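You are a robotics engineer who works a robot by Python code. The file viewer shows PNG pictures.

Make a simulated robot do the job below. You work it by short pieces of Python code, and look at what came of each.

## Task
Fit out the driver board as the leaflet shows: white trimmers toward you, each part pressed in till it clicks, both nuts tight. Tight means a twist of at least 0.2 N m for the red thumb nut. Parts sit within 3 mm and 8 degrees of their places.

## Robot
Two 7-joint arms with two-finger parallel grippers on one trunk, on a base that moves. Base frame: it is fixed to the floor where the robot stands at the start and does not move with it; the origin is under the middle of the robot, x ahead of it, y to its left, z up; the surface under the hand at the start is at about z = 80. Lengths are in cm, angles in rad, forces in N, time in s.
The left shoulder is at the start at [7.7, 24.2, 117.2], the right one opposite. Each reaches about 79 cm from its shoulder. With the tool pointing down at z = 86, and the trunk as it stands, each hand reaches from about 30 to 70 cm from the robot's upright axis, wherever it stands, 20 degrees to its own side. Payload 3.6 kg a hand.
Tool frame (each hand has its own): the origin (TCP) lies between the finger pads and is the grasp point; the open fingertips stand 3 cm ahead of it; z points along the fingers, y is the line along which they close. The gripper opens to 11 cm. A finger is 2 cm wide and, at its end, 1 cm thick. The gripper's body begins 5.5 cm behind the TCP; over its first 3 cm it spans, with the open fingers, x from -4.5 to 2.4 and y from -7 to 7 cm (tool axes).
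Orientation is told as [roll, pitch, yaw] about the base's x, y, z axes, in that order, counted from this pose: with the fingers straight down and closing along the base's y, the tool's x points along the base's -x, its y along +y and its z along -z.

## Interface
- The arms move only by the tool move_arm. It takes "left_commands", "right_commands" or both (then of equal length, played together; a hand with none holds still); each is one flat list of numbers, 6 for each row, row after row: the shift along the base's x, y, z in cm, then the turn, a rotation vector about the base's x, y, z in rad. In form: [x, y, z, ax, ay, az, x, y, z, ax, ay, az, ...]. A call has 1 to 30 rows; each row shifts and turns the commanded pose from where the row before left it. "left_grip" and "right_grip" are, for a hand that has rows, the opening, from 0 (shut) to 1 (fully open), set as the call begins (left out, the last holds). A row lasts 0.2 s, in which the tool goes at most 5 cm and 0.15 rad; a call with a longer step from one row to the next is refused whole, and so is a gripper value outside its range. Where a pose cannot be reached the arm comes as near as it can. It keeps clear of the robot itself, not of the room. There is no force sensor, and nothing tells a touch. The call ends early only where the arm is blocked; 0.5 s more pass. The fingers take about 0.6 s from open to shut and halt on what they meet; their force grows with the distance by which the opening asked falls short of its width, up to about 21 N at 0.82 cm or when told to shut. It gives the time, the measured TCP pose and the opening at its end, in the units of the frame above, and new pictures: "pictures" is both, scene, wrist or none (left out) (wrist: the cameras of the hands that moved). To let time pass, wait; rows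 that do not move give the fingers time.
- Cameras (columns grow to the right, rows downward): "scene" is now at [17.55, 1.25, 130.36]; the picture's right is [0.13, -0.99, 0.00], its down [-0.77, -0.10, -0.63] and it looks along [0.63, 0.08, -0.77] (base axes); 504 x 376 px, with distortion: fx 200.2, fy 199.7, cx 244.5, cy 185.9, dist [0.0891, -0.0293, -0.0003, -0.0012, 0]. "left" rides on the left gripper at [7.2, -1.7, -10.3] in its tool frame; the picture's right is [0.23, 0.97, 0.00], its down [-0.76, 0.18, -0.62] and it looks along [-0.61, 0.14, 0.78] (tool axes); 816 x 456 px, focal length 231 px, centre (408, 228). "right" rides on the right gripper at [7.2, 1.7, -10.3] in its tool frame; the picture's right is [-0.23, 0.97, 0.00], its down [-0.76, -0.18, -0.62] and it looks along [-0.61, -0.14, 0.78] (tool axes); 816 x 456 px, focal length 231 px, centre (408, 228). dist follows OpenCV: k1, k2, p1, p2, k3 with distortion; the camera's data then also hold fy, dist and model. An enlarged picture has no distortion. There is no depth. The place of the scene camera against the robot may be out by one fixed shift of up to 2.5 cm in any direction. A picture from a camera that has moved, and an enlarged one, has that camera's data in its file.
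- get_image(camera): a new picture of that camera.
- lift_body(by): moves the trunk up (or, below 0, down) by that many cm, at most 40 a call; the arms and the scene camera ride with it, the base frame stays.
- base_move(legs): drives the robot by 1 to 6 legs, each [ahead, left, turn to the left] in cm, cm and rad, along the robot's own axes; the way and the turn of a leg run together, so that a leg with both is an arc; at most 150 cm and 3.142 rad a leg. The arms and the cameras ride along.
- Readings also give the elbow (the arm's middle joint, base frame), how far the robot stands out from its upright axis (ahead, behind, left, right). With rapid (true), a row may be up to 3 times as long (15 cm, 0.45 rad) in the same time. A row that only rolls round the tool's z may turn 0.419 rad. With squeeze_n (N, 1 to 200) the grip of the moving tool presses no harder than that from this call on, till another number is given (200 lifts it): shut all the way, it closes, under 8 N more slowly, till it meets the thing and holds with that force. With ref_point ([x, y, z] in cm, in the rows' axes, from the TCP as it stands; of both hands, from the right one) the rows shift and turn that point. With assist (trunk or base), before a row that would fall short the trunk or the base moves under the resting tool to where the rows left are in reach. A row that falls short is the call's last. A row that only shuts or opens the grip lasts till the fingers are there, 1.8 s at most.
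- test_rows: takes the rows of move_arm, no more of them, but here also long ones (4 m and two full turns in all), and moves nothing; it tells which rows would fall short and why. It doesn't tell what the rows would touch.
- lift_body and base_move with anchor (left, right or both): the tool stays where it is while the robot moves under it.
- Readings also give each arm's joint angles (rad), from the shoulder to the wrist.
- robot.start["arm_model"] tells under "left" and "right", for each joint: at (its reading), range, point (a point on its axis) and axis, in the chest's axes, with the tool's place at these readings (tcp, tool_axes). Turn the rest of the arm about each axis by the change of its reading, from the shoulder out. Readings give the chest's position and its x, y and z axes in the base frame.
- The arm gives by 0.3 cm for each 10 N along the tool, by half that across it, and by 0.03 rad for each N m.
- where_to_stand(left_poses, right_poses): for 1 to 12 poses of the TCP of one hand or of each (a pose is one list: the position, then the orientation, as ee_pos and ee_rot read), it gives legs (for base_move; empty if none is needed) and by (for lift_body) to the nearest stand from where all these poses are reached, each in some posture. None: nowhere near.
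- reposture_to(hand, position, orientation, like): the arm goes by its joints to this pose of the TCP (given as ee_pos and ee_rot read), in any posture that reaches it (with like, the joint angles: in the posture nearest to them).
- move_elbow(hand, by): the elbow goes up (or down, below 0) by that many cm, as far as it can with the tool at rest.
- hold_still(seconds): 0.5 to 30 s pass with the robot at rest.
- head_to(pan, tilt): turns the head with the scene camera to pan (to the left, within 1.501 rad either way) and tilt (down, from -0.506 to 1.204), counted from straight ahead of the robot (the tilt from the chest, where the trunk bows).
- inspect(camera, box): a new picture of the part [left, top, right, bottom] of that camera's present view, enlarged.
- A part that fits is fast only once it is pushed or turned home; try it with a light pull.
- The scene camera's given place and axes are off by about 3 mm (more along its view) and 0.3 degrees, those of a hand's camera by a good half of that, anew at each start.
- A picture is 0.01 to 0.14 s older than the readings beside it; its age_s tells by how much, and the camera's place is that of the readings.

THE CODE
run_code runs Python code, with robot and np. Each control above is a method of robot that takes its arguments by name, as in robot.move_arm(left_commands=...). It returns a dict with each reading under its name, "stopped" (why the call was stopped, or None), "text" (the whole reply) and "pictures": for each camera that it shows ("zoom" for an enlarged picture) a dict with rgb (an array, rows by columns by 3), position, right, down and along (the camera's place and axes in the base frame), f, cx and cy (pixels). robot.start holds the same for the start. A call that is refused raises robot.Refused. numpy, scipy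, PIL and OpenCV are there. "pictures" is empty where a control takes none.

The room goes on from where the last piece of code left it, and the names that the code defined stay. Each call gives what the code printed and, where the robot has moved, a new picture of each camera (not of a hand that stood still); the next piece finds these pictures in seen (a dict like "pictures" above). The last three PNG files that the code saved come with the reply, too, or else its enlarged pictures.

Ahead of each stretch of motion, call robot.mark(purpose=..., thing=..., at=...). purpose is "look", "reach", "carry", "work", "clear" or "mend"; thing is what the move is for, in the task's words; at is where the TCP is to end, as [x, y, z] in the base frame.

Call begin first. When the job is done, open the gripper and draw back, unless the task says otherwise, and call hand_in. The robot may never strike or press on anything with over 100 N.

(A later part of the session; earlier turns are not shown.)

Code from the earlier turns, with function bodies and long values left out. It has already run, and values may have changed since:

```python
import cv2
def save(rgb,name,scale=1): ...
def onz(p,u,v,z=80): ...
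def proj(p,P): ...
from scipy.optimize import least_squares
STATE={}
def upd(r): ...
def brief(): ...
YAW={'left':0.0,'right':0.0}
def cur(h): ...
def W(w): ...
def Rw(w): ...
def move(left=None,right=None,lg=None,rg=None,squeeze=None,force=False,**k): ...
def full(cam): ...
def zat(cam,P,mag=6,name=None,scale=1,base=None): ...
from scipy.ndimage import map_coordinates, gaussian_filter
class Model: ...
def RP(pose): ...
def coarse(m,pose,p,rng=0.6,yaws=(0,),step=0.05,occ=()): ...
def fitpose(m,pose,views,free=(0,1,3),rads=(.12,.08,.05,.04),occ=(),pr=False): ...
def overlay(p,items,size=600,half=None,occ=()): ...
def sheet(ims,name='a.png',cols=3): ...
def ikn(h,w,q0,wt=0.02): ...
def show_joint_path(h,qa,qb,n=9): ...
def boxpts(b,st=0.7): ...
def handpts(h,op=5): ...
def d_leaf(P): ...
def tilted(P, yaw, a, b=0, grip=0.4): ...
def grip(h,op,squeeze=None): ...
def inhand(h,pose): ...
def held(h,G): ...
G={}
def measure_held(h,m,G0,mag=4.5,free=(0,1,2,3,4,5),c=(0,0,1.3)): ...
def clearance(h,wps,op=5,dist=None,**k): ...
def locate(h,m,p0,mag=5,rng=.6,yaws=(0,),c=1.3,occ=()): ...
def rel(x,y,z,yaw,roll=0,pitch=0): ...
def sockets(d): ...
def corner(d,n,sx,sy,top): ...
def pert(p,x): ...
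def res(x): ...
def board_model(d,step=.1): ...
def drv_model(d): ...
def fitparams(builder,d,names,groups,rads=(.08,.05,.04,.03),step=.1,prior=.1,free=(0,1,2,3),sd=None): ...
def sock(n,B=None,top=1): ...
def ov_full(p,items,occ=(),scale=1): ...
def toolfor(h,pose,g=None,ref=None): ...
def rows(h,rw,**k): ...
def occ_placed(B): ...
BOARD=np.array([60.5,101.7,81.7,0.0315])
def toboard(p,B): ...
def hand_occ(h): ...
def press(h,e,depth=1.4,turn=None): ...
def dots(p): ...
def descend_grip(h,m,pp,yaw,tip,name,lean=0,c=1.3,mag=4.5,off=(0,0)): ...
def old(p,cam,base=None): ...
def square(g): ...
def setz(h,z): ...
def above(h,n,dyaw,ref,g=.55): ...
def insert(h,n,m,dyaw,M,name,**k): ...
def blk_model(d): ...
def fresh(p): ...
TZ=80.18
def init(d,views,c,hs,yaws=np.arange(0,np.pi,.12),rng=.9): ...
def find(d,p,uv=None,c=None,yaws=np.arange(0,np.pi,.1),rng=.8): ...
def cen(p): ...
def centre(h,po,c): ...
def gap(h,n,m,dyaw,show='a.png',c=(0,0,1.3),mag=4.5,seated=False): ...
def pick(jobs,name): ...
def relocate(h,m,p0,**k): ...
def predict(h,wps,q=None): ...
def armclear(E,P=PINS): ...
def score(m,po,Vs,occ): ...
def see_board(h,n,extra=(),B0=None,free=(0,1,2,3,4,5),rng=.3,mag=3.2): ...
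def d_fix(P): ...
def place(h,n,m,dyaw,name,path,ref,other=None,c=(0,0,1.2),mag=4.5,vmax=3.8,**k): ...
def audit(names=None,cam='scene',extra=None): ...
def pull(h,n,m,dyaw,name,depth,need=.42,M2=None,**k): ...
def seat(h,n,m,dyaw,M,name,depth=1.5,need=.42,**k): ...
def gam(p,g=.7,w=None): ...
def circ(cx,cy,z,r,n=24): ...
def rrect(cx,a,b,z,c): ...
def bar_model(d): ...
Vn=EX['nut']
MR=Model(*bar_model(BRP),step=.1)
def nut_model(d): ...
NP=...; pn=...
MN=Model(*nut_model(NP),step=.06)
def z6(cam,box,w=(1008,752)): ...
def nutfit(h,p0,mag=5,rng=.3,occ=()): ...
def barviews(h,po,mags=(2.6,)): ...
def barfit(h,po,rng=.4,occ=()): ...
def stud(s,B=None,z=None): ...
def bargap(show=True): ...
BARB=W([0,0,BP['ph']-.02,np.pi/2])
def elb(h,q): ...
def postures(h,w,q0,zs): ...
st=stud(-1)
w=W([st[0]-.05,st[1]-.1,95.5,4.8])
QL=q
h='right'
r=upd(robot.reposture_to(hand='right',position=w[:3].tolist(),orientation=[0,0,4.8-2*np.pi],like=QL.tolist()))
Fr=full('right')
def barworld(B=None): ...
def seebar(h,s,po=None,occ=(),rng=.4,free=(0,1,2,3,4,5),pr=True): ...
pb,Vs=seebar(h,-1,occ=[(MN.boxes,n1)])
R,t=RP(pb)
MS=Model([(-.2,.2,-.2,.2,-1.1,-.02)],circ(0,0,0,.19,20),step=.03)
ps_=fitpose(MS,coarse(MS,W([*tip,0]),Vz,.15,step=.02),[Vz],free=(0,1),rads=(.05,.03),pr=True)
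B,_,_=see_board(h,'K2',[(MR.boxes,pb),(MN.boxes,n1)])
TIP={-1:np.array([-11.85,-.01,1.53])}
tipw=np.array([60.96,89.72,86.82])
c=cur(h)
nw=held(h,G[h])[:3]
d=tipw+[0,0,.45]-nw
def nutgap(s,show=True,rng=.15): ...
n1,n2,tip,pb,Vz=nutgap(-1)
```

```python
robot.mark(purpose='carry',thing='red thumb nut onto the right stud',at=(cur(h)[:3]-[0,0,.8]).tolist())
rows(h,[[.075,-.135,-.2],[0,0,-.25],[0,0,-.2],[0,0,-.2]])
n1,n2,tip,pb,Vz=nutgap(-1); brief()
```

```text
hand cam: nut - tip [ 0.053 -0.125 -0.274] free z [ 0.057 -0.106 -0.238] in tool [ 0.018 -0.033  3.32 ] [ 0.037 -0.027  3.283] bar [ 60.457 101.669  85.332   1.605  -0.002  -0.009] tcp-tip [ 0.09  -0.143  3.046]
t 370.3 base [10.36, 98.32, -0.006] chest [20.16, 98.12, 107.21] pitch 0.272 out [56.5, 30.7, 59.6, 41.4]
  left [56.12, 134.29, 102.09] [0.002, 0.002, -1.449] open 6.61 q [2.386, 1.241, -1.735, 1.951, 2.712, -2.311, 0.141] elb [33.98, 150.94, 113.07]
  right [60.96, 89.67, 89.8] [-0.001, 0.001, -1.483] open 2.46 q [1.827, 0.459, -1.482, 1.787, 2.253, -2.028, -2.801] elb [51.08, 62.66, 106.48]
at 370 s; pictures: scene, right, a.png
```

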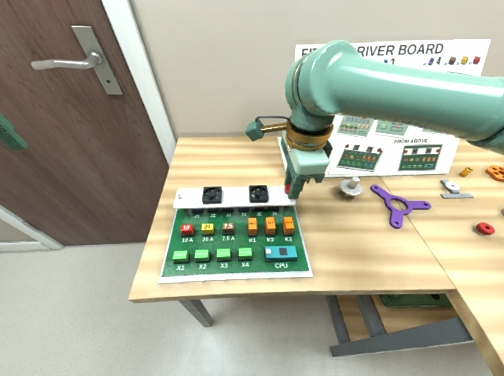

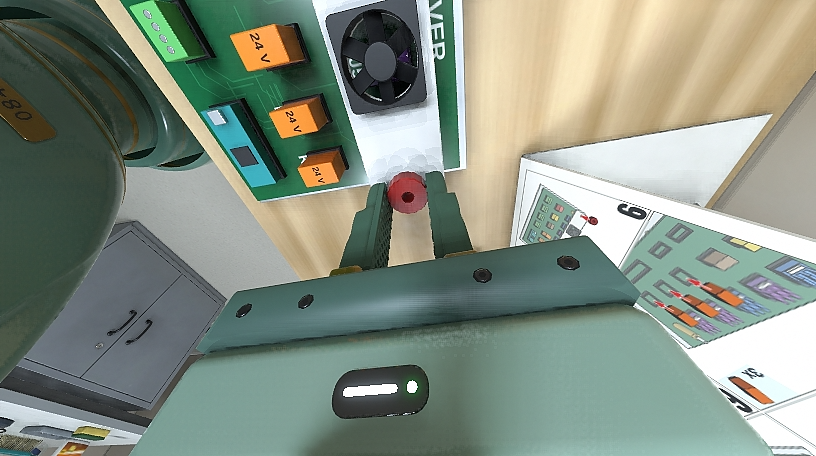

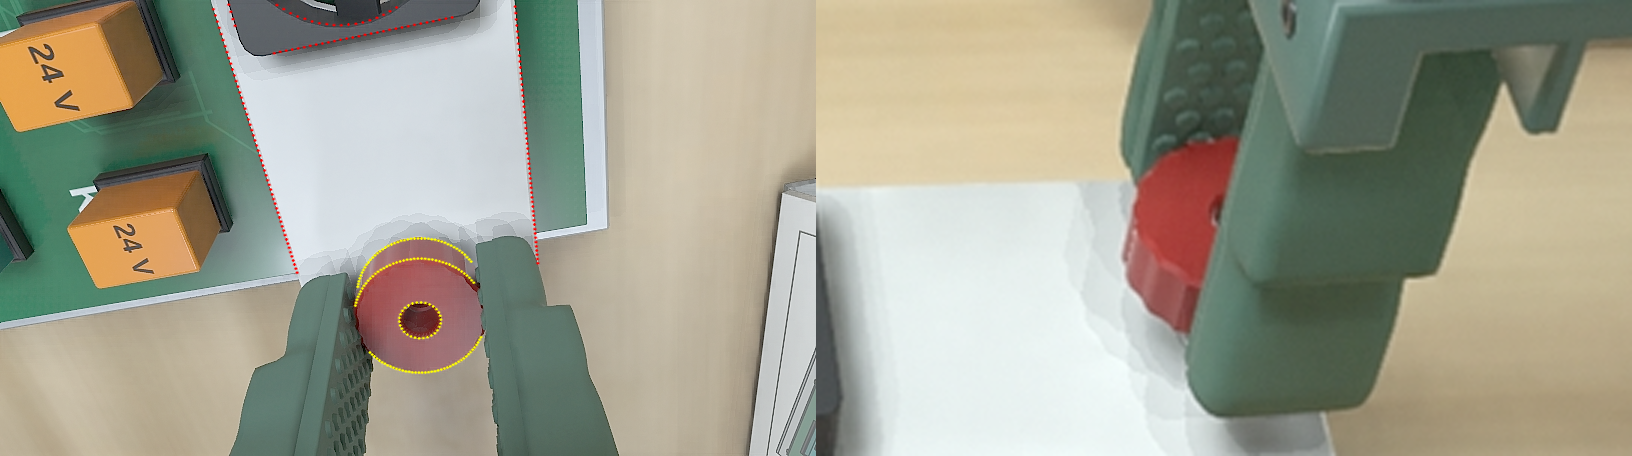

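```python
def scenenut(s,dz,show=True,held_=True):
    oc=[hand_occ('right'),hand_occ('left')]
    Bs,_,_=see_board('scene','F3',oc+[(MR.boxes,barworld())],rng=.6,mag=5); tp=stud(s,Bs)
    Vz=zat('scene',tp+[0,0,dz+.5],6); off=tp-stud(s)
    oc2=[(b,W(p)+[*off,0,0,0]) for b,p in oc] if held_ else []
    p0=W([*(tp+[0,0,dz]),0]); p1=fitpose(MN,p0,[Vz],free=(0,1),rads=(.15,.1,.06,.05),occ=oc2); p2=fitpose(MN,p0,[Vz],free=(1,2),rads=(.15,.1,.06,.05),occ=oc2)
    print('scene: nut - tip',(p1[:3]-tp).round(3),'x fixed',(p2[:3]-tp).round(3))
    if show: save(overlay(Vz,[(MN,p1)],600,occ=oc2),'b.png')
    return p1-W([*tp,0]),p2-W([*tp,0])
scenenut(-1,-.27)
Vh=zat(h,n1[:3]+[0,0,1],6); save(gam(Vh,.5),'a.png')
```

```text
board [ 60.231 101.76   81.579   0.028   0.002  -0.   ] score 3.66
scene: nut - tip [ 0.022  0.044 -0.27 ] x fixed [ 0.     0.049 -0.267]
at 370 s; pictures: b.png, a.png
```

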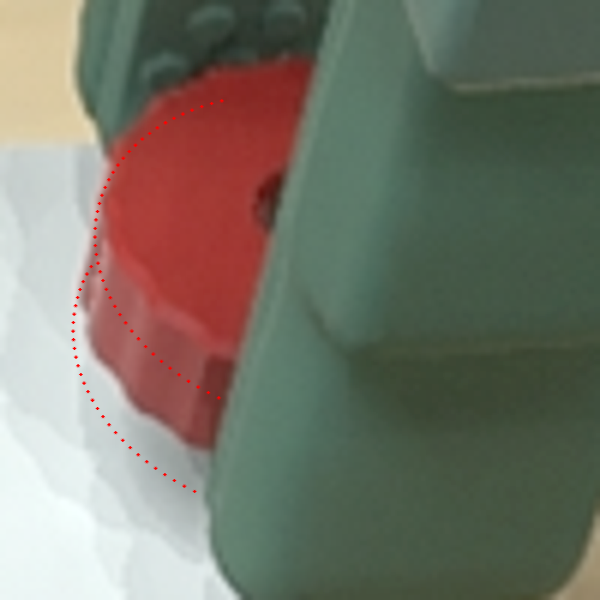

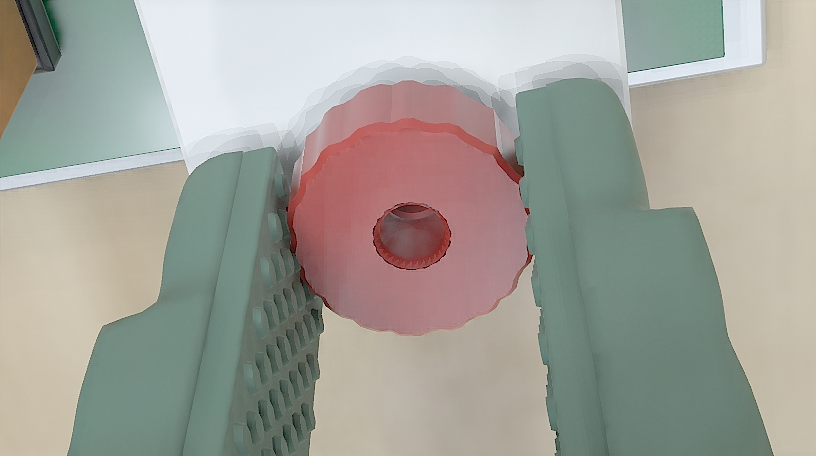

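```python
oc=[hand_occ('right'),hand_occ('left')]
Bs,_,_=see_board('scene','F3',oc+[(MR.boxes,barworld())],rng=.6,mag=5); tp=stud(-1,Bs); off=tp-stud(-1); print(off)
Vz=zat('scene',tp+[0,2,.5],6)
op=STATE['right_opening']; MFg=Model([(-1,1,op/2,op/2+1,-3,3),(-1,1,-op/2-1,-op/2,-3,3)])
hp=W(oc[0][1])+[*off,0,0,0]
q=fitpose(MR,barworld(Bs),[Vz],free=(0,1),occ=[(oc[0][0],hp)],pr=True); print(barworld(Bs))
best=max(((score(MN,W([*(tp+[0,y,z]),0]),[Vz],[(oc[0][0],hp+[0,y,z+.27,0,0,0])]),y,z) for y in np.arange(-.4,.41,.04) for z in np.arange(-.6,.6,.04))); print(best)
im=ov_full(Vz,[(MR,barworld(Bs)),(MFg,hp),(MN,W([*(tp+[0,best[1],best[2]]),0]))],(),3); save(im[200:950,400:1400],'a.png')
```

```text
board [ 60.233 101.76   81.577   0.028   0.002  -0.   ] score 3.66
[-0.312  0.051 -0.143]
  fit [60.348, 101.737, 85.086, 1.599, 0.0, 0.0] n 454 med px 0.25
[ 60.232 101.755  85.086   1.599   0.      0.   ]
(np.float64(4.386611006228776), np.float64(0.03999999999999976), np.float64(0.12000000000000066))
at 370 s; pictures: a.png
```

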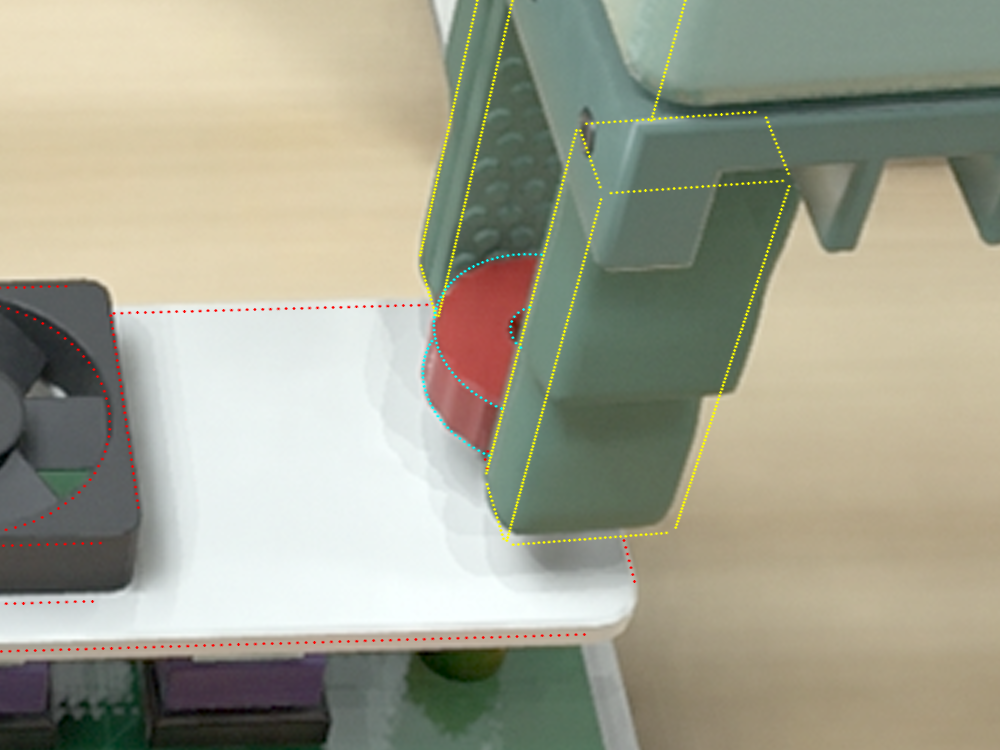

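```python
BARB[2]=3.62; TIP={-1:np.array([-11.88,-.01,1.44]),1:np.array([11.88,0,1.44])}
z0=cur(h)[2]
rows(h,[[-.04,.02,-.2],[0,0,-.2]])
n1,n2,tip,pb,Vz=nutgap(-1)
def scenenut(s,show=True):
    oc=[hand_occ('right'),hand_occ('left')]
    Bs,_,_=see_board('scene','F3',oc+[(MR.boxes,barworld())],rng=.6,mag=5); tp=stud(s,Bs); off=tp-stud(s)
    Vz=zat('scene',tp+[0,0,.5],6); oc2=[(oc[0][0],W(oc[0][1])+[*off,0,0,0]+[.05,0,.1,0,0,0])]
    best=max(((score(MN,W([*(tp+[0,y,z]),0]),[Vz],oc2),y,z) for y in np.arange(-.3,.31,.04) for z in np.arange(-1.3,.8,.04)))
    p2=fitpose(MN,W([*(tp+[0,best[1],best[2]]),0]),[Vz],free=(1,2),rads=(.06,.05),occ=oc2)
    print('scene: nut - tip (x fixed)',(p2[:3]-tp).round(3))
    if show: save(overlay(Vz,[(MN,p2)],500,occ=oc2,half=70),'b.png')
    return p2[:3]-tp
scenenut(-1); brief()
```

```text
hand cam: nut - tip [-0.022 -0.089 -0.536] free z [-0.018 -0.074 -0.508] in tool [ 0.022 -0.033  3.32 ] [ 0.037 -0.027  3.292] bar [ 60.589 101.603  85.329   1.605  -0.001  -0.009] tcp-tip [ 0.016 -0.108  2.784]
  board [ 60.228 101.748  81.586   0.027   0.001   0.   ] score 3.64
scene: nut - tip (x fixed) [ 0.     0.021 -0.35 ]
t 371.0 base [10.36, 98.32, -0.006] chest [20.12, 98.11, 107.21] pitch 0.272 out [56.4, 30.7, 59.6, 41.3]
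  left [56.09, 134.27, 102.11] [0.002, 0.002, -1.451] open 6.61 q [2.386, 1.241, -1.735, 1.951, 2.712, -2.311, 0.141] elb [33.98, 150.94, 113.07]
  right [61.02, 89.61, 89.45] [-0.001, 0.0, -1.483] open 2.46 q [1.819, 0.459, -1.484, 1.787, 2.243, -2.025, -2.803] elb [50.94, 62.39, 106.26]
at 371 s; pictures: scene, right, a.png, b.png
```

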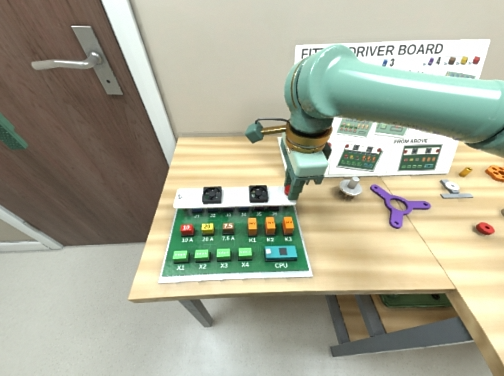

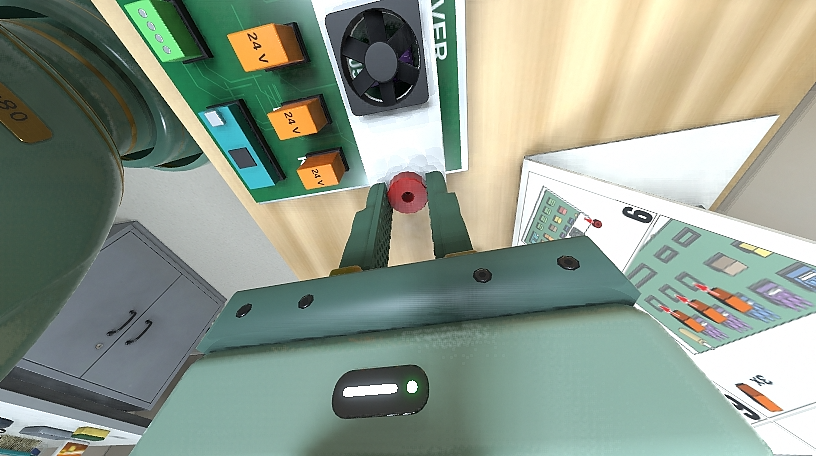

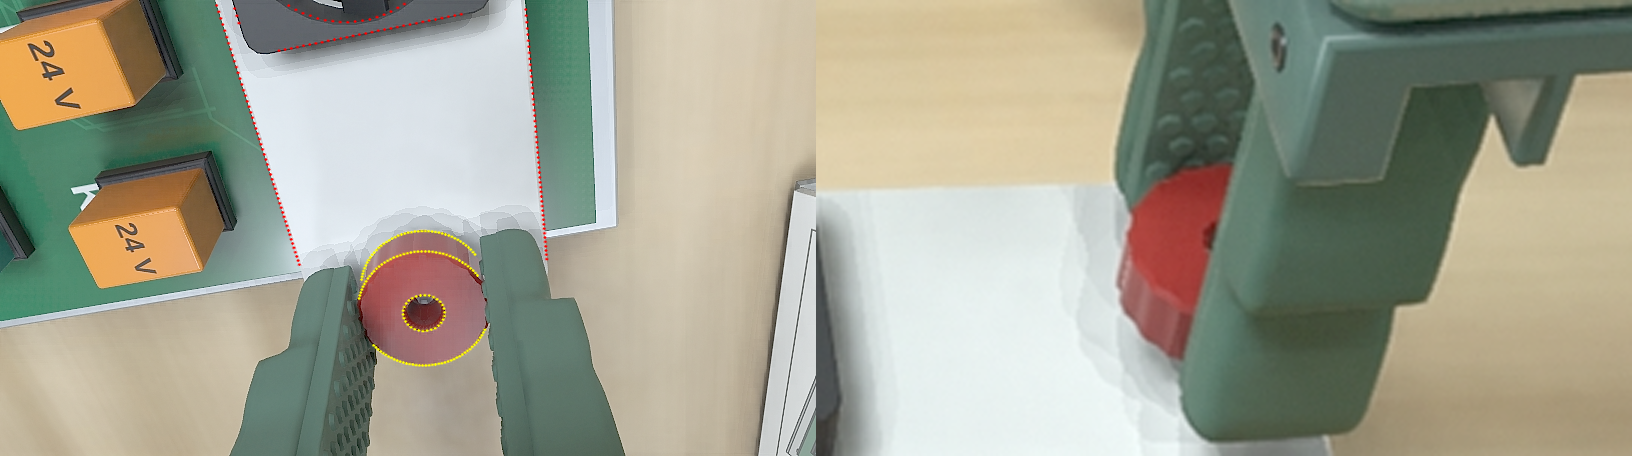

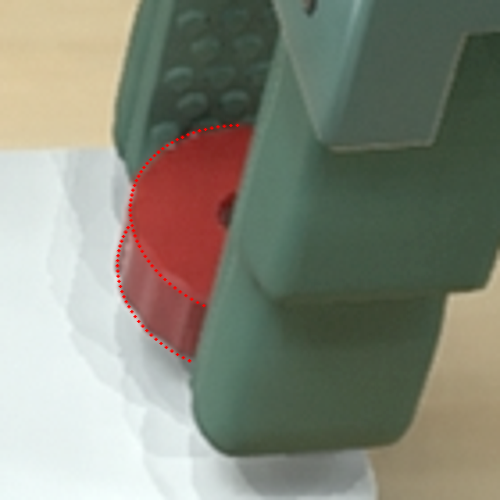

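```python
robot.mark(purpose='work',thing='screw the red thumb nut on the right stud',at=(cur(h)[:3]-[0,0,.5]).tolist())
rows(h,[[0,.02,-.13],[0,0,-.12]])
n1,n2,tip,pb,Vz=nutgap(-1); scenenut(-1); brief()
Vh=zat(h,n1[:3]+[0,0,1],6); save(gam(Vh,.6),'c.png')
zax=Rw(cur(h))[:,2]; print(zax)
print(robot.test_rows(right_commands=[0,0,0,0,0,-.4]*14)['text'])
```

```text
hand cam: nut - tip [-0.024 -0.09  -0.537] free z [-0.02  -0.073 -0.508] in tool [ 0.022 -0.034  3.32 ] [ 0.038 -0.029  3.29 ] bar [ 60.589 101.603  85.329   1.605  -0.001  -0.009] tcp-tip [ 0.015 -0.108  2.783]
  board [ 60.235 101.762  81.582   0.028   0.001  -0.   ] score 3.65
scene: nut - tip (x fixed) [ 0.     0.019 -0.353]
t 371.5 base [10.36, 98.32, -0.006] chest [20.08, 98.12, 107.23] pitch 0.272 out [56.4, 30.7, 59.6, 41.3]
  left [56.06, 134.28, 102.13] [0.002, 0.002, -1.449] open 6.61 q [2.386, 1.241, -1.735, 1.951, 2.712, -2.311, 0.14] elb [33.77, 150.7, 112.99]
  right [61.02, 89.61, 89.45] [-0.001, 0.0, -1.483] open 2.46 q [1.817, 0.459, -1.484, 1.787, 2.241, -2.025, -2.805] elb [50.79, 62.79, 106.24]
[-0.001 -0.    -1.   ]
every row is in reach
at 372 s; pictures: scene, a.png, b.png, c.png
```

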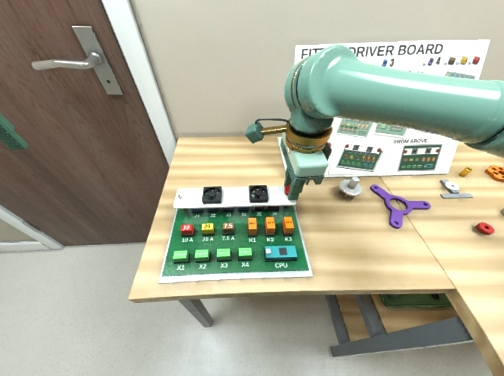

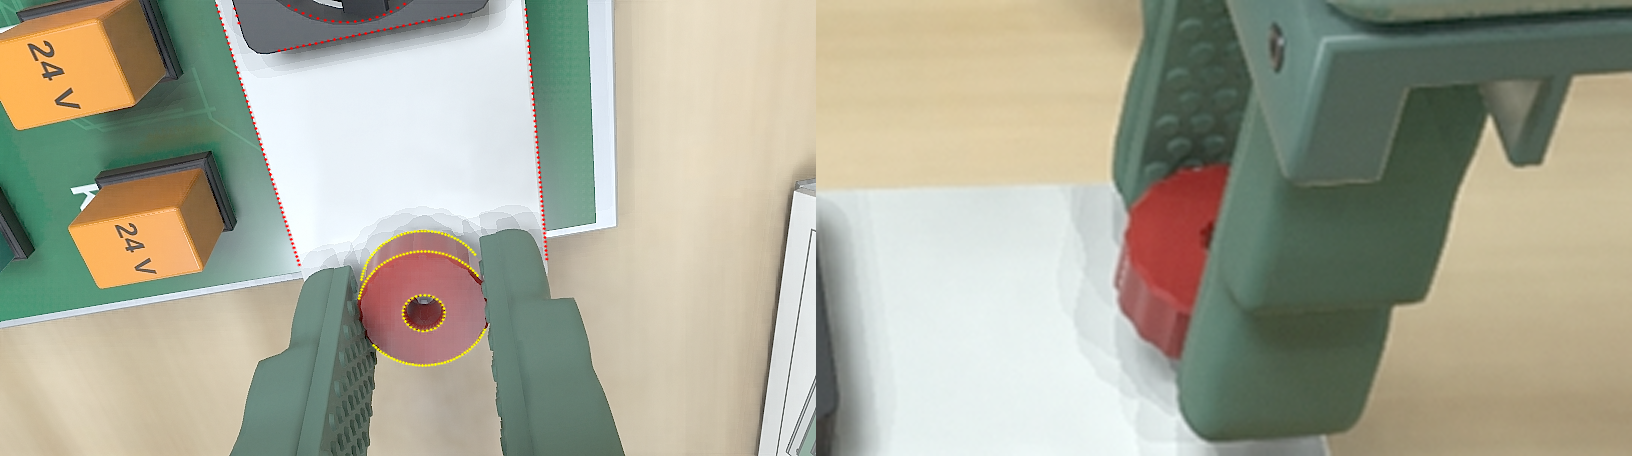

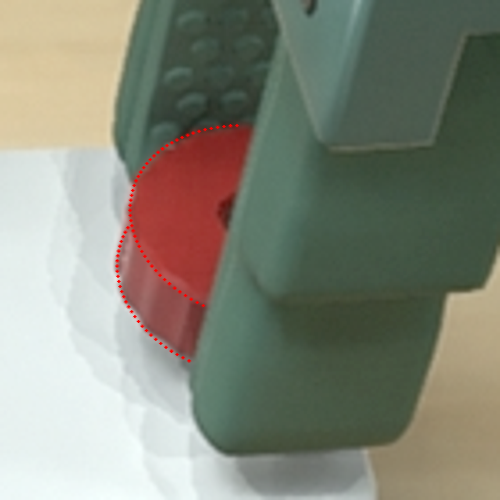

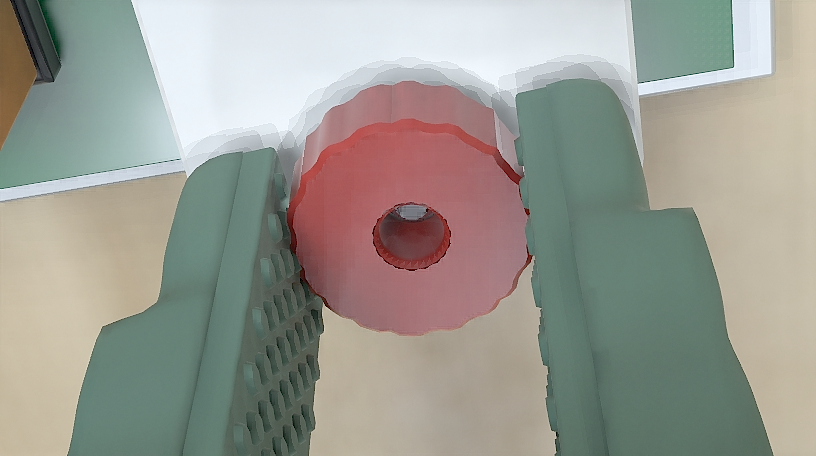

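```python
def roll(h,a,step=.41,**k):
    n=int(np.ceil(abs(a)/step+.7)); w=np.ones(n); 
    if n>2: w[0]=w[-1]=.65
    w*=a/w.sum()
    return rows(h,[[0,0,0,0,0,x] for x in w],**k)
q0=np.array(STATE['right_joint angles'])
r=roll(h,-5.6); print(r['stopped']); brief(); print(cur(h))
n1,n2,tip,pb,Vz=nutgap(-1); scenenut(-1)
Vh=zat(h,n1[:3]+[0,0,1],6); save(gam(Vh,.6),'c.png')
```

```text
None
t 374.9 base [10.36, 98.32, -0.006] chest [20.06, 98.16, 107.39] pitch 0.271 out [56.3, 30.7, 59.6, 38.5]
  left [56.1, 134.3, 102.11] [0.002, 0.002, -1.451] open 6.61 q [2.382, 1.241, -1.735, 1.951, 2.709, -2.309, 0.138] elb [33.67, 150.68, 112.95]
  right [60.96, 89.68, 89.49] [0.001, -0.002, -0.8] open 2.46 q [2.365, 0.319, -2.178, 1.791, 2.37, -1.283, 2.36] elb [48.79, 66.3, 120.21]
[60.96  89.68  89.49  -0.8    0.001 -0.002]
hand cam: nut - tip [ 0.054 -0.099 -0.719] free z [ 0.042 -0.077 -0.674] in tool [-0.008 -0.035  3.32 ] [ 0.016 -0.03   3.275] bar [ 60.455 101.611  85.397   1.605   0.019   0.004] tcp-tip [ 0.067 -0.066  2.601]
  board [ 60.224 101.759  81.588   0.028   0.001  -0.   ] score 3.64
Traceback (most recent call last):
  File "code182", line 8, in <module>
    n1,n2,tip,pb,Vz=nutgap(-1); scenenut(-1)
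                                ~~~~~~~~^^^^
  File "code180", line 9, in scenenut
    best=max(((score(MN,W([*(tp+[0,y,z]),0]),[Vz],oc2),y,z) for y in np.arange(-.3,.31,.04) for z in np.arange(-1.3,.8,.04)))
  File "code180", line 9, in <genexpr>
    best=max(((score(MN,W([*(tp+[0,y,z]),0]),[Vz],oc2),y,z) for y in np.arange(-.3,.31,.04) for z in np.arange(-1.3,.8,.04)))
               ~~~~~^^^^^^^^^^^^^^^^^^^^^^^^^^^^^^^^^^
  File "code99", line 7, in score
    return np.concatenate(s).mean()
           ~~~~~~~~~~~~~~^^^
ValueError: need at least one array to concatenate
at 375 s; pictures: scene, right, a.png
```

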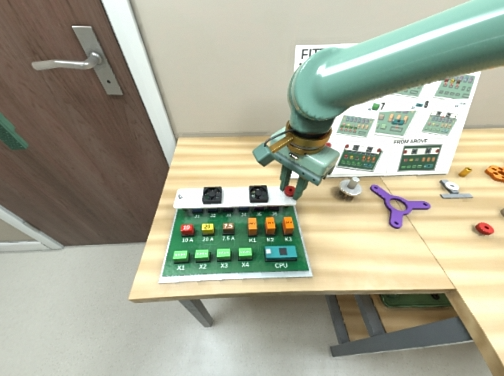

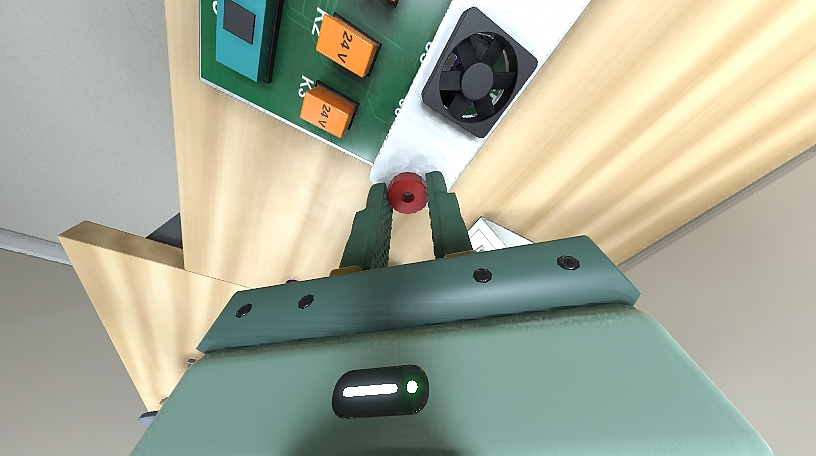

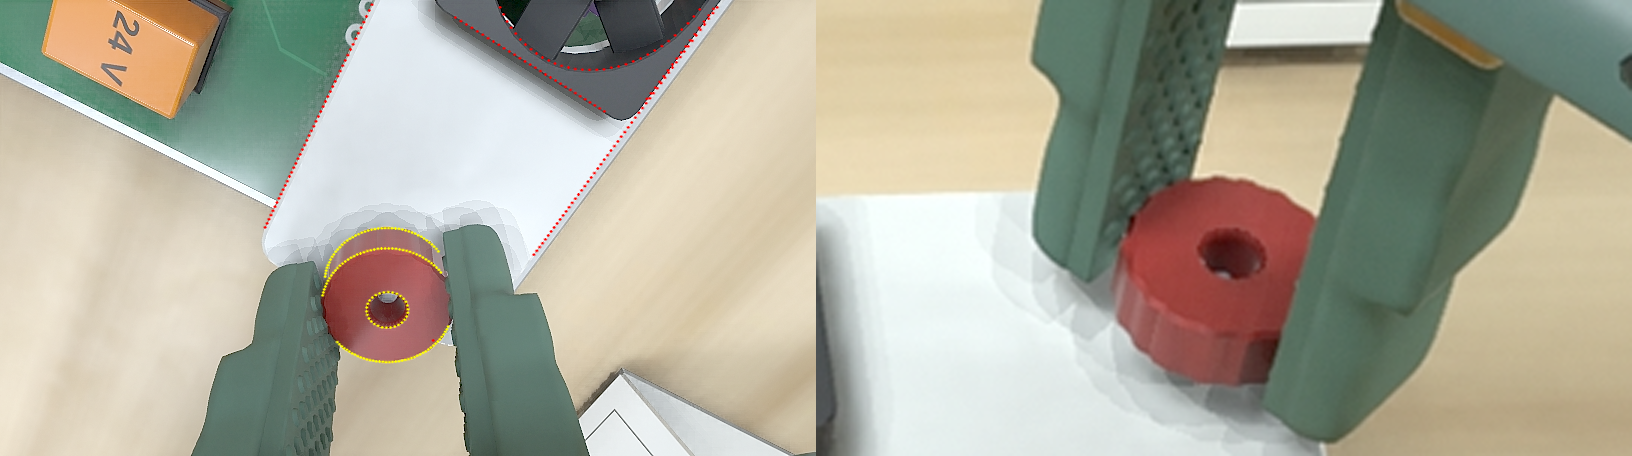

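```python
def scenenut(s,show=True,name='b.png'):
    oc=[hand_occ('right'),hand_occ('left')]
    Bs,_,_=see_board('scene','F3',oc+[(MR.boxes,barworld())],rng=.6,mag=5); tp=stud(s,Bs); off=tp-stud(s)
    Vz=zat('scene',tp+[0,0,.5],6); oc2=[(oc[0][0][:-1],W(oc[0][1])+[*off,0,0,0]+[.05,0,.1,0,0,0])]
    best=max(((score(MN,W([*(tp+[0,y,z]),0]),[Vz],oc2),y,z) for y in np.arange(-.2,.21,.04) for z in np.arange(-1.3,.5,.04)))
    p2=fitpose(MN,W([*(tp+[0,best[1],best[2]]),0]),[Vz],free=(1,2),rads=(.06,.05),occ=oc2)
    print('scene: nut - tip (x fixed)',(p2[:3]-tp).round(3))
    if show: save(overlay(Vz,[(MN,p2)],500,occ=oc2,half=70),name)
    return p2[:3]-tp
scenenut(-1)
Vh_old=Vh; Vh=zat(h,n1[:3]+[0,0,1],6)
cr=lambda V: cv2.resize(gam(V,.6)[70:340,270:550],None,fx=2.5,fy=2.5,interpolation=cv2.INTER_CUBIC)
sheet([cr(Vh_old),cr(Vh)])
```

```text
board [ 60.224 101.759  81.589   0.028   0.001  -0.   ] score 3.65
scene: nut - tip (x fixed) [ 0.     0.032 -0.451]
at 375 s; pictures: b.png, a.png
```

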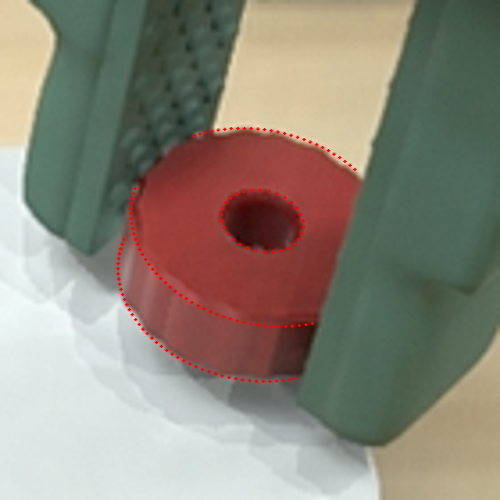

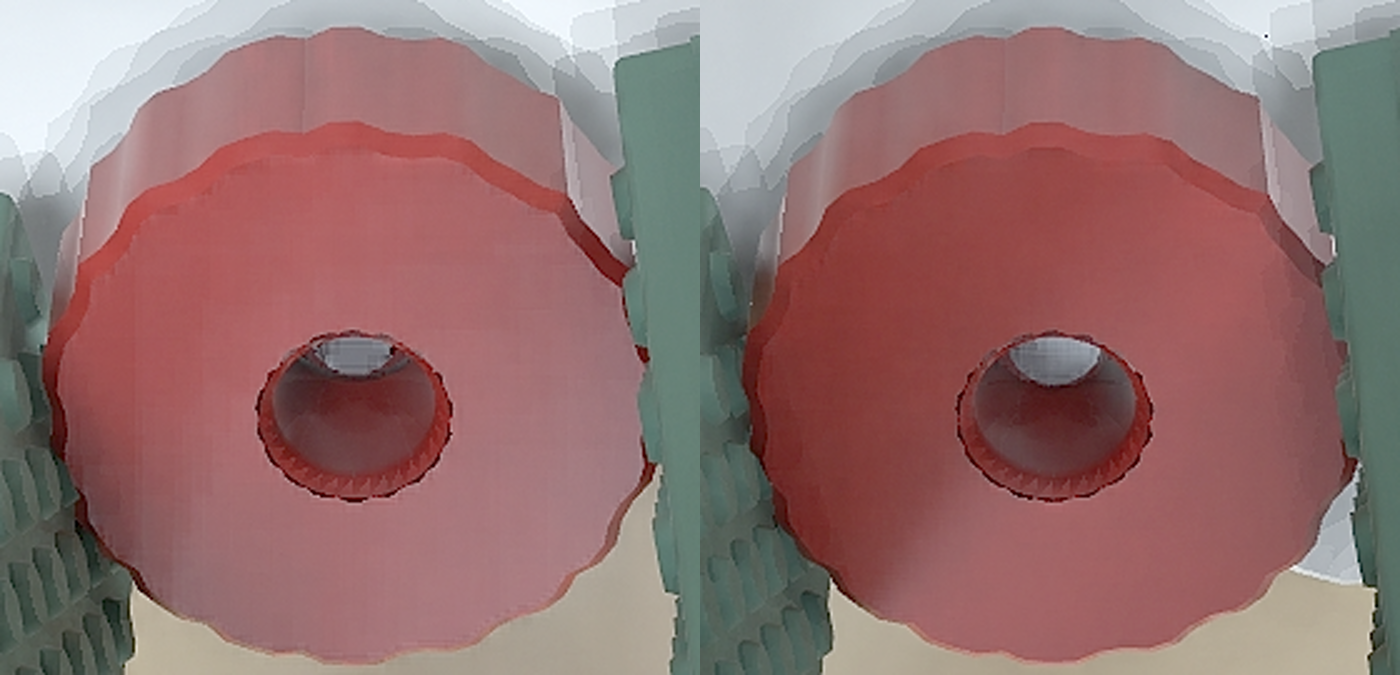

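```python
def rollrows(a,step=.415,first=.25,last=.14):
    n=int(np.ceil((abs(a)-first-last)/step)); w=[first]+[(abs(a)-first-last)/n]*n+[last]
    return [[0,0,0,0,0,np.sign(a)*x] for x in w]
def back(a,d=(0,0,0),op=3.5):
    rw=[[0]*6]+rollrows(a); rw[-1][:3]=list(d); return rows('right',rw,right_grip=op/11)
def fwd(a):
    return rows('right',[[0]*6]+rollrows(-a,last=.2),right_grip=0)
print(robot.test_rows(right_commands=np.ravel(rollrows(5.7)).tolist())['text'])
r=back(5.7); brief()
Vn_,n1,n2=nutfit(h,[*(stud(-1)+[.1,-.1,-.55]),0],rng=.5); print(inhand(h,n1)[1],inhand(h,n2)[1]); scenenut(-1)
print(robot.test_rows(right_commands=np.ravel(rollrows(-6.2)).tolist())['text'])
sheet([overlay(Vn_,[(MN,n2)],500)])
```

```text
every row is in reach
t 378.7 base [10.36, 98.32, -0.006] chest [20.09, 98.15, 107.35] pitch 0.272 out [56.7, 30.7, 59.6, 40.2]
  left [56.11, 134.29, 102.11] [0.002, 0.002, -1.449] open 6.61 q [2.384, 1.241, -1.735, 1.951, 2.71, -2.311, 0.14] elb [33.57, 151.01, 112.8]
  right [61.06, 89.61, 89.12] [-0.003, 0.003, -1.376] open 3.56 q [1.511, 0.382, -1.11, 1.784, 2.34, -2.538, -2.615] elb [50.16, 64.51, 98.22]
[ 0.166 -0.089  2.912] [ 0.081 -0.113  3.065]
  board [ 60.238 101.759  81.573   0.028   0.002  -0.   ] score 3.66
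scene: nut - tip (x fixed) [ 0.     0.018 -0.436]
every row is in reach
at 379 s; pictures: scene, right, b.png, a.png
```

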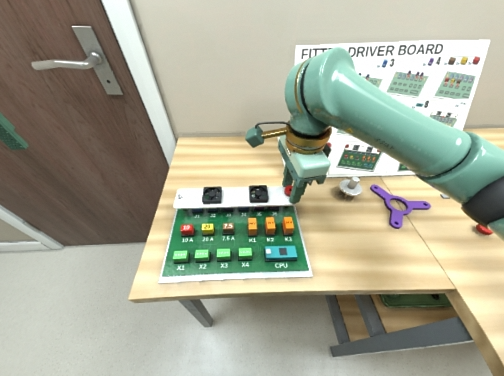

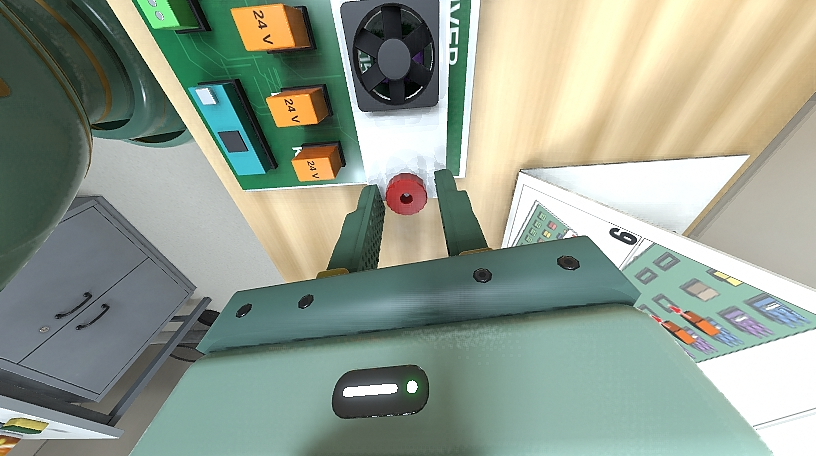

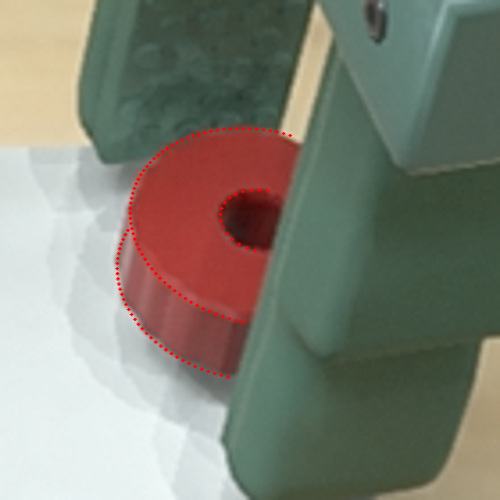

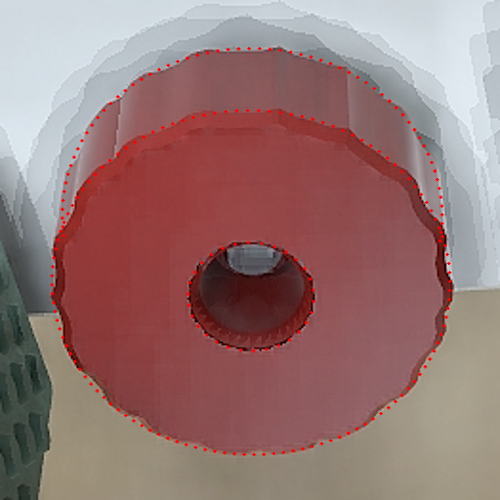

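```python
def fwd(a,d=None):
    rw=[[0]*6]+rollrows(-a,first=.14 if d is not None else .25,last=.2)
    if d is not None: rw[1][:3]=list(d)
    return rows('right',rw,right_grip=0)
def nutshot():
    c=cur('right'); return zat('right',c[:3]-[0,0,2.2],6)
def st_(): print('yaw %.2f'%cur('right')[3],'z %.2f'%cur('right')[2],'open',STATE['right_opening'],'q',STATE['right_joint angles'],'elbow',STATE['right_elbow'])
r=fwd(6.2,(-.07,.03,0)); st_(); A=nutshot(); scenenut(-1)
print(robot.test_rows(right_commands=np.ravel(rollrows(6.2)).tolist())['text'])
r=back(6.2,(0,0,-.07)); st_()
Vn_,n1,n2=nutfit(h,[*(stud(-1)+[.1,-.1,-.6]),0],rng=.5); print(inhand(h,n2)[1]); scenenut(-1,name='c.png')
sheet([cr(A),cr(nutshot())])
```

```text
yaw -1.30 z 89.00 open 2.44 q [2.447, 0.255, -2.292, 1.794, 2.44, -1.168, 2.766] elbow [48.39, 68.27, 122.77]
  board [ 60.233 101.759  81.576   0.027   0.001   0.   ] score 3.65
scene: nut - tip (x fixed) [ 0.     0.012 -0.537]
every row is in reach
yaw 4.90 z 89.13 open 3.45 q [1.51, 0.379, -1.112, 1.784, 2.346, -2.545, -2.599] elbow [50.37, 64.82, 98.17]
[-0.048 -0.019  3.116]
  board [ 60.234 101.759  81.583   0.028   0.002  -0.   ] score 3.65
scene: nut - tip (x fixed) [ 0.     0.018 -0.532]
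at 389 s; pictures: scene, b.png, c.png, a.png
```

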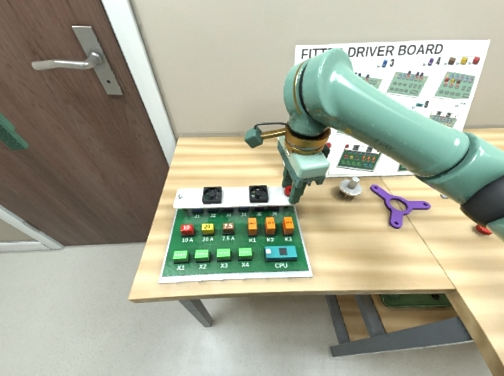

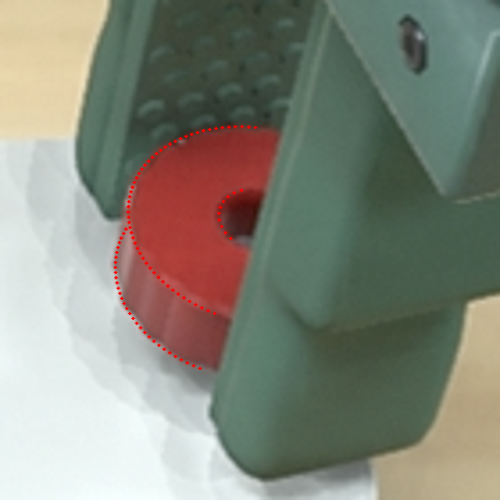

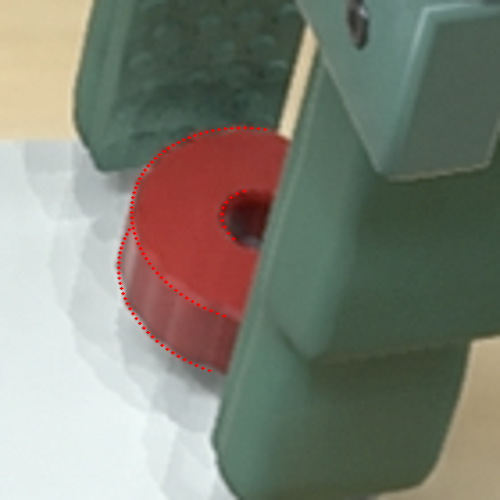

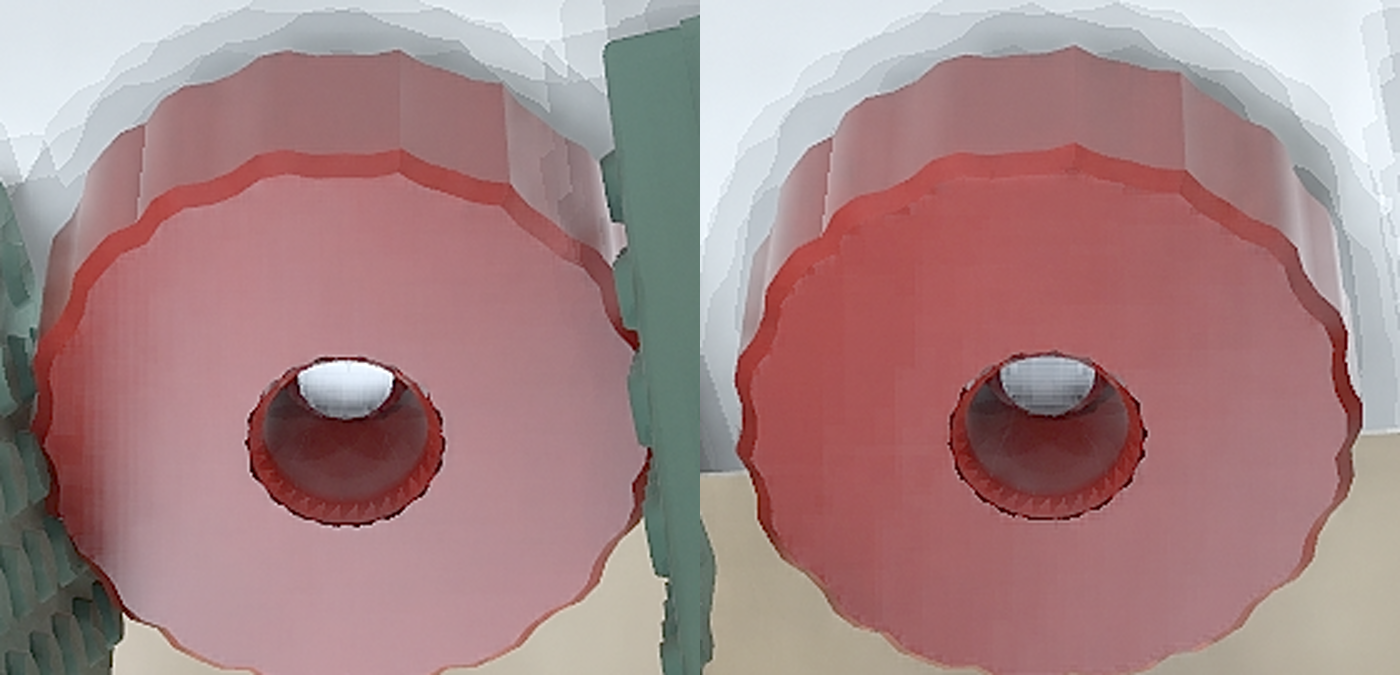

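```python
ims=[]
for i in range(2):
    r=fwd(6.2); st_(); ims.append(cr(nutshot())); z=scenenut(-1)[2]
    if z>-.535-.1*(i+1)+.035 or r['stopped']: print('short'); break
    r=back(6.2,(0,0,-.08)); st_()
    Vn_,n1,n2=nutfit(h,[*(stud(-1)+[.1,-.1,z-.1]),0],rng=.5); print(inhand(h,n2)[1])
sheet(ims)
# collar of the nut from the early low view
v=Vn[4]; a=gam(v,.45); pts=np.array([(160,320),(185,283),(215,250),(255,220),(300,195),(350,172),(390,162)])/2.5+[200,60]
for r_ in(.8,.9,1.0,1.1,1.2):
    def f(x):
        P=np.array([onz(v,*p,TZ+x[0]) for p in pts]); return np.linalg.norm(P[:,:2]-pn[1][:2],axis=1)-r_
    s=least_squares(f,[0]); print(r_,s.x.round(3),np.abs(s.fun).mean().round(3))
```

```text
yaw -1.30 z 89.00 open 2.45 q [2.428, 0.269, -2.272, 1.794, 2.417, -1.178, 2.787] elbow [48.27, 67.82, 121.79]
  board [ 60.235 101.753  81.572   0.027   0.001   0.001] score 3.64
scene: nut - tip (x fixed) [ 0.     0.015 -0.638]
yaw 4.90 z 89.02 open 3.48 q [1.504, 0.38, -1.112, 1.787, 2.334, -2.536, -2.613] elbow [50.74, 64.6, 98.02]
[-0.028  0.025  3.087]
yaw -1.30 z 88.88 open 2.47 q [2.421, 0.269, -2.267, 1.791, 2.417, -1.187, 2.784] elbow [48.54, 67.5, 121.8]
  board [ 60.237 101.766  81.575   0.028   0.002  -0.   ] score 3.64
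scene: nut - tip (x fixed) [ 0.     0.017 -0.742]
yaw 4.91 z 89.00 open 3.45 q [1.499, 0.379, -1.103, 1.789, 2.342, -2.553, -2.601] elbow [50.32, 64.36, 97.97]
[-0.06   0.025  3.131]
0.8 [-0.306] 0.012
0.9 [-0.233] 0.018
1.0 [-0.162] 0.024
1.1 [-0.091] 0.028
1.2 [-0.021] 0.032
at 405 s; pictures: scene, b.png, a.png
```

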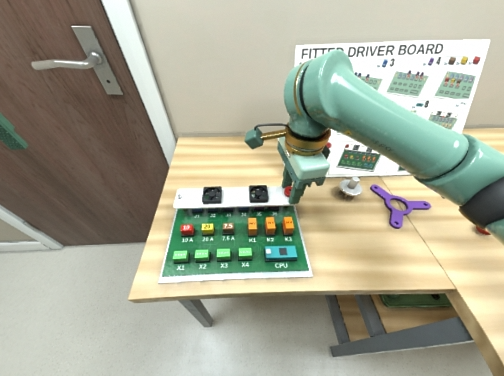

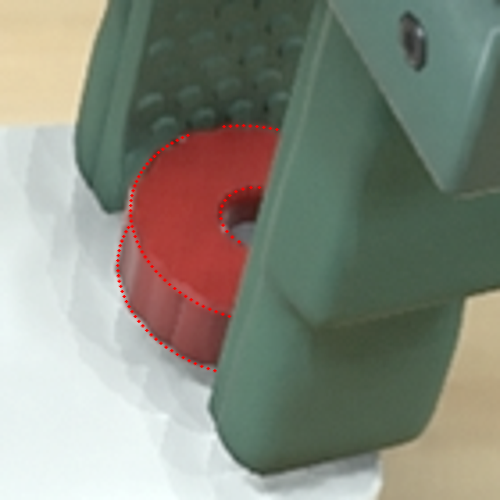

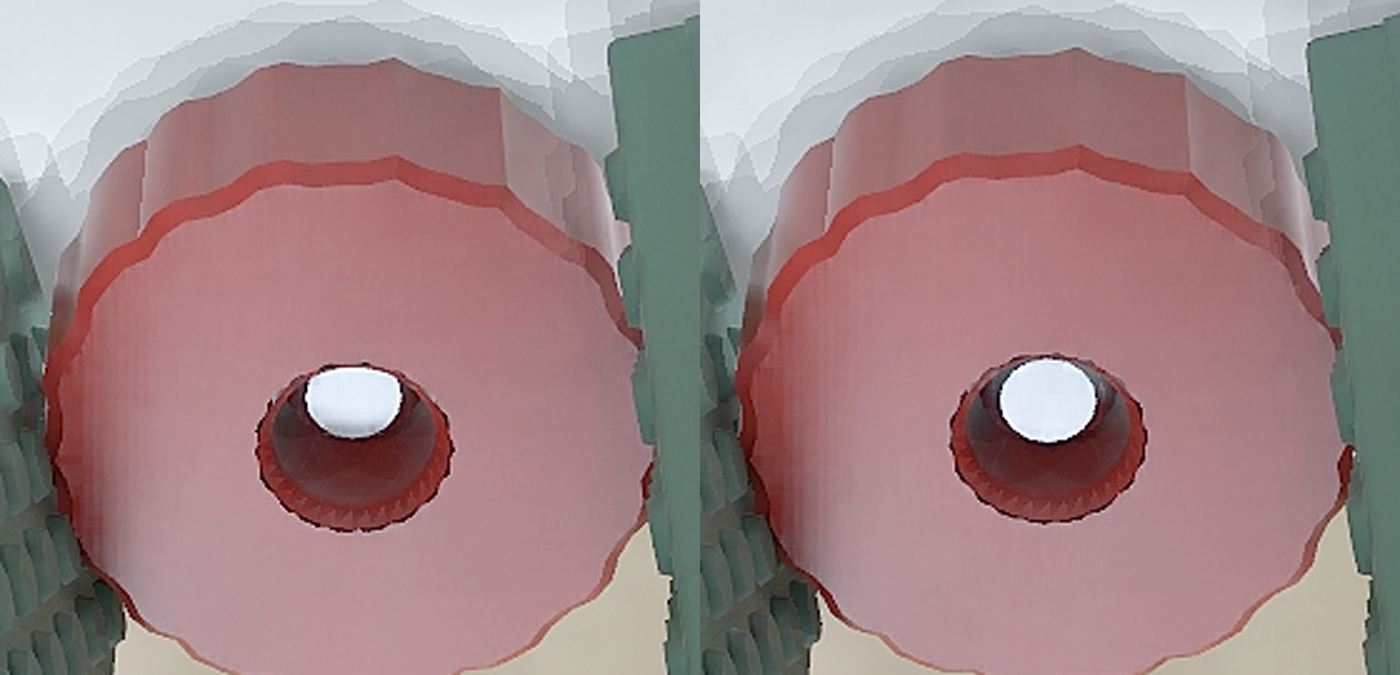

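```python
def knurl(zguess=None):
    h='right'; c=cur(h); R=Rw(c); p0=W([*(c[:3]+R@[0,0,KZ[0]]),0]); V=zat(h,p0[:3]+[0,0,.8],6)
    p=fitpose(MN,coarse(MN,p0,V,.25,step=.03),[V],free=(0,1),rads=(.08,.05,.04)); p=fitpose(MN,p,[V],free=(0,1,2),rads=(.06,.05,.04)); KZ[0]=inhand(h,p)[1][2]
    im=V['rgb'].astype(float); red=(im[...,0]-im[...,1])/(im.sum(2)+20)
    cam=V['position']-p[:3]; a0=np.arctan2(cam[1],cam[0]); th=np.linspace(-.85,.85,171); rr=np.linspace(1.1,1.5,161); prof=[]
    for a,z in((a0,NP['Hb']),(a0+np.pi,NP['Hb']+NP['K']+.03)):
        P=p[:3]+np.stack([np.cos(a+th)[:,None]*rr,np.sin(a+th)[:,None]*rr,np.full((len(th),len(rr)),z)],-1)
        uv=proj(V,P.reshape(-1,3)); s=map_coordinates(red,[uv[:,1],uv[:,0]],order=1).reshape(len(th),-1)
        lo,hi=s[:,-20:].mean(1,keepdims=True),s[:,:20].mean(1,keepdims=True); r_=1.1+.4*np.clip((s-lo)/(hi-lo),0,1).mean(1)
        prof.append(r_-np.polyval(np.polyfit(th,r_,3),th))
    # stud tip depth under the nut's top
    top=p[:3]+[0,0,NP['Hb']+NP['K']+NP['c']]; Ms=Model([(-.01,.01,-.01,.01,-.02,-.01)],circ(0,0,0,.19,24),step=.02)
    zs=np.arange(-.6,.25,.005); u=np.array([-np.cos(a0),-np.sin(a0),0])
    uv=proj(V,top+zs[:,None]*[0,0,1]+.19*u); sat=map_coordinates(red,[uv[:,1],uv[:,0]],order=1); br=map_coordinates(im.sum(2),[uv[:,1],uv[:,0]],order=1)
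    g=np.gradient(br); dz=zs[np.argmin(g)]
    return dict(prof=np.array(prof),V=V,p=p,tool=inhand(h,p)[1],tip=dz,yaw=c[3])
def slip(a,b):
    sh=np.arange(-20,21); cc=[np.corrcoef(a['prof'][:,22:-22].ravel(),np.roll(b['prof'],-k,1)[:,22:-22].ravel())[0,1] for k in sh]
    i=int(np.argmax(cc)); return round(sh[i]*.01,2),round(cc[i],2),round(cc[20],2)
KZ=[3.13]; K0=knurl(); print(K0['tool'],K0['tip'])
im=np.full((300,900,3),255,np.uint8)
for j in(0,1): cv2.polylines(im,[np.c_[np.linspace(20,880,171),80+140*j-K0['prof'][j]*1500].astype(np.int32)],False,(0,0,0))
save(im,'a.png'); save(cr(K0['V']),'b.png')
```

```text
[-0.06   0.024  3.135] -0.2899999999999997
at 405 s; pictures: a.png, b.png
```

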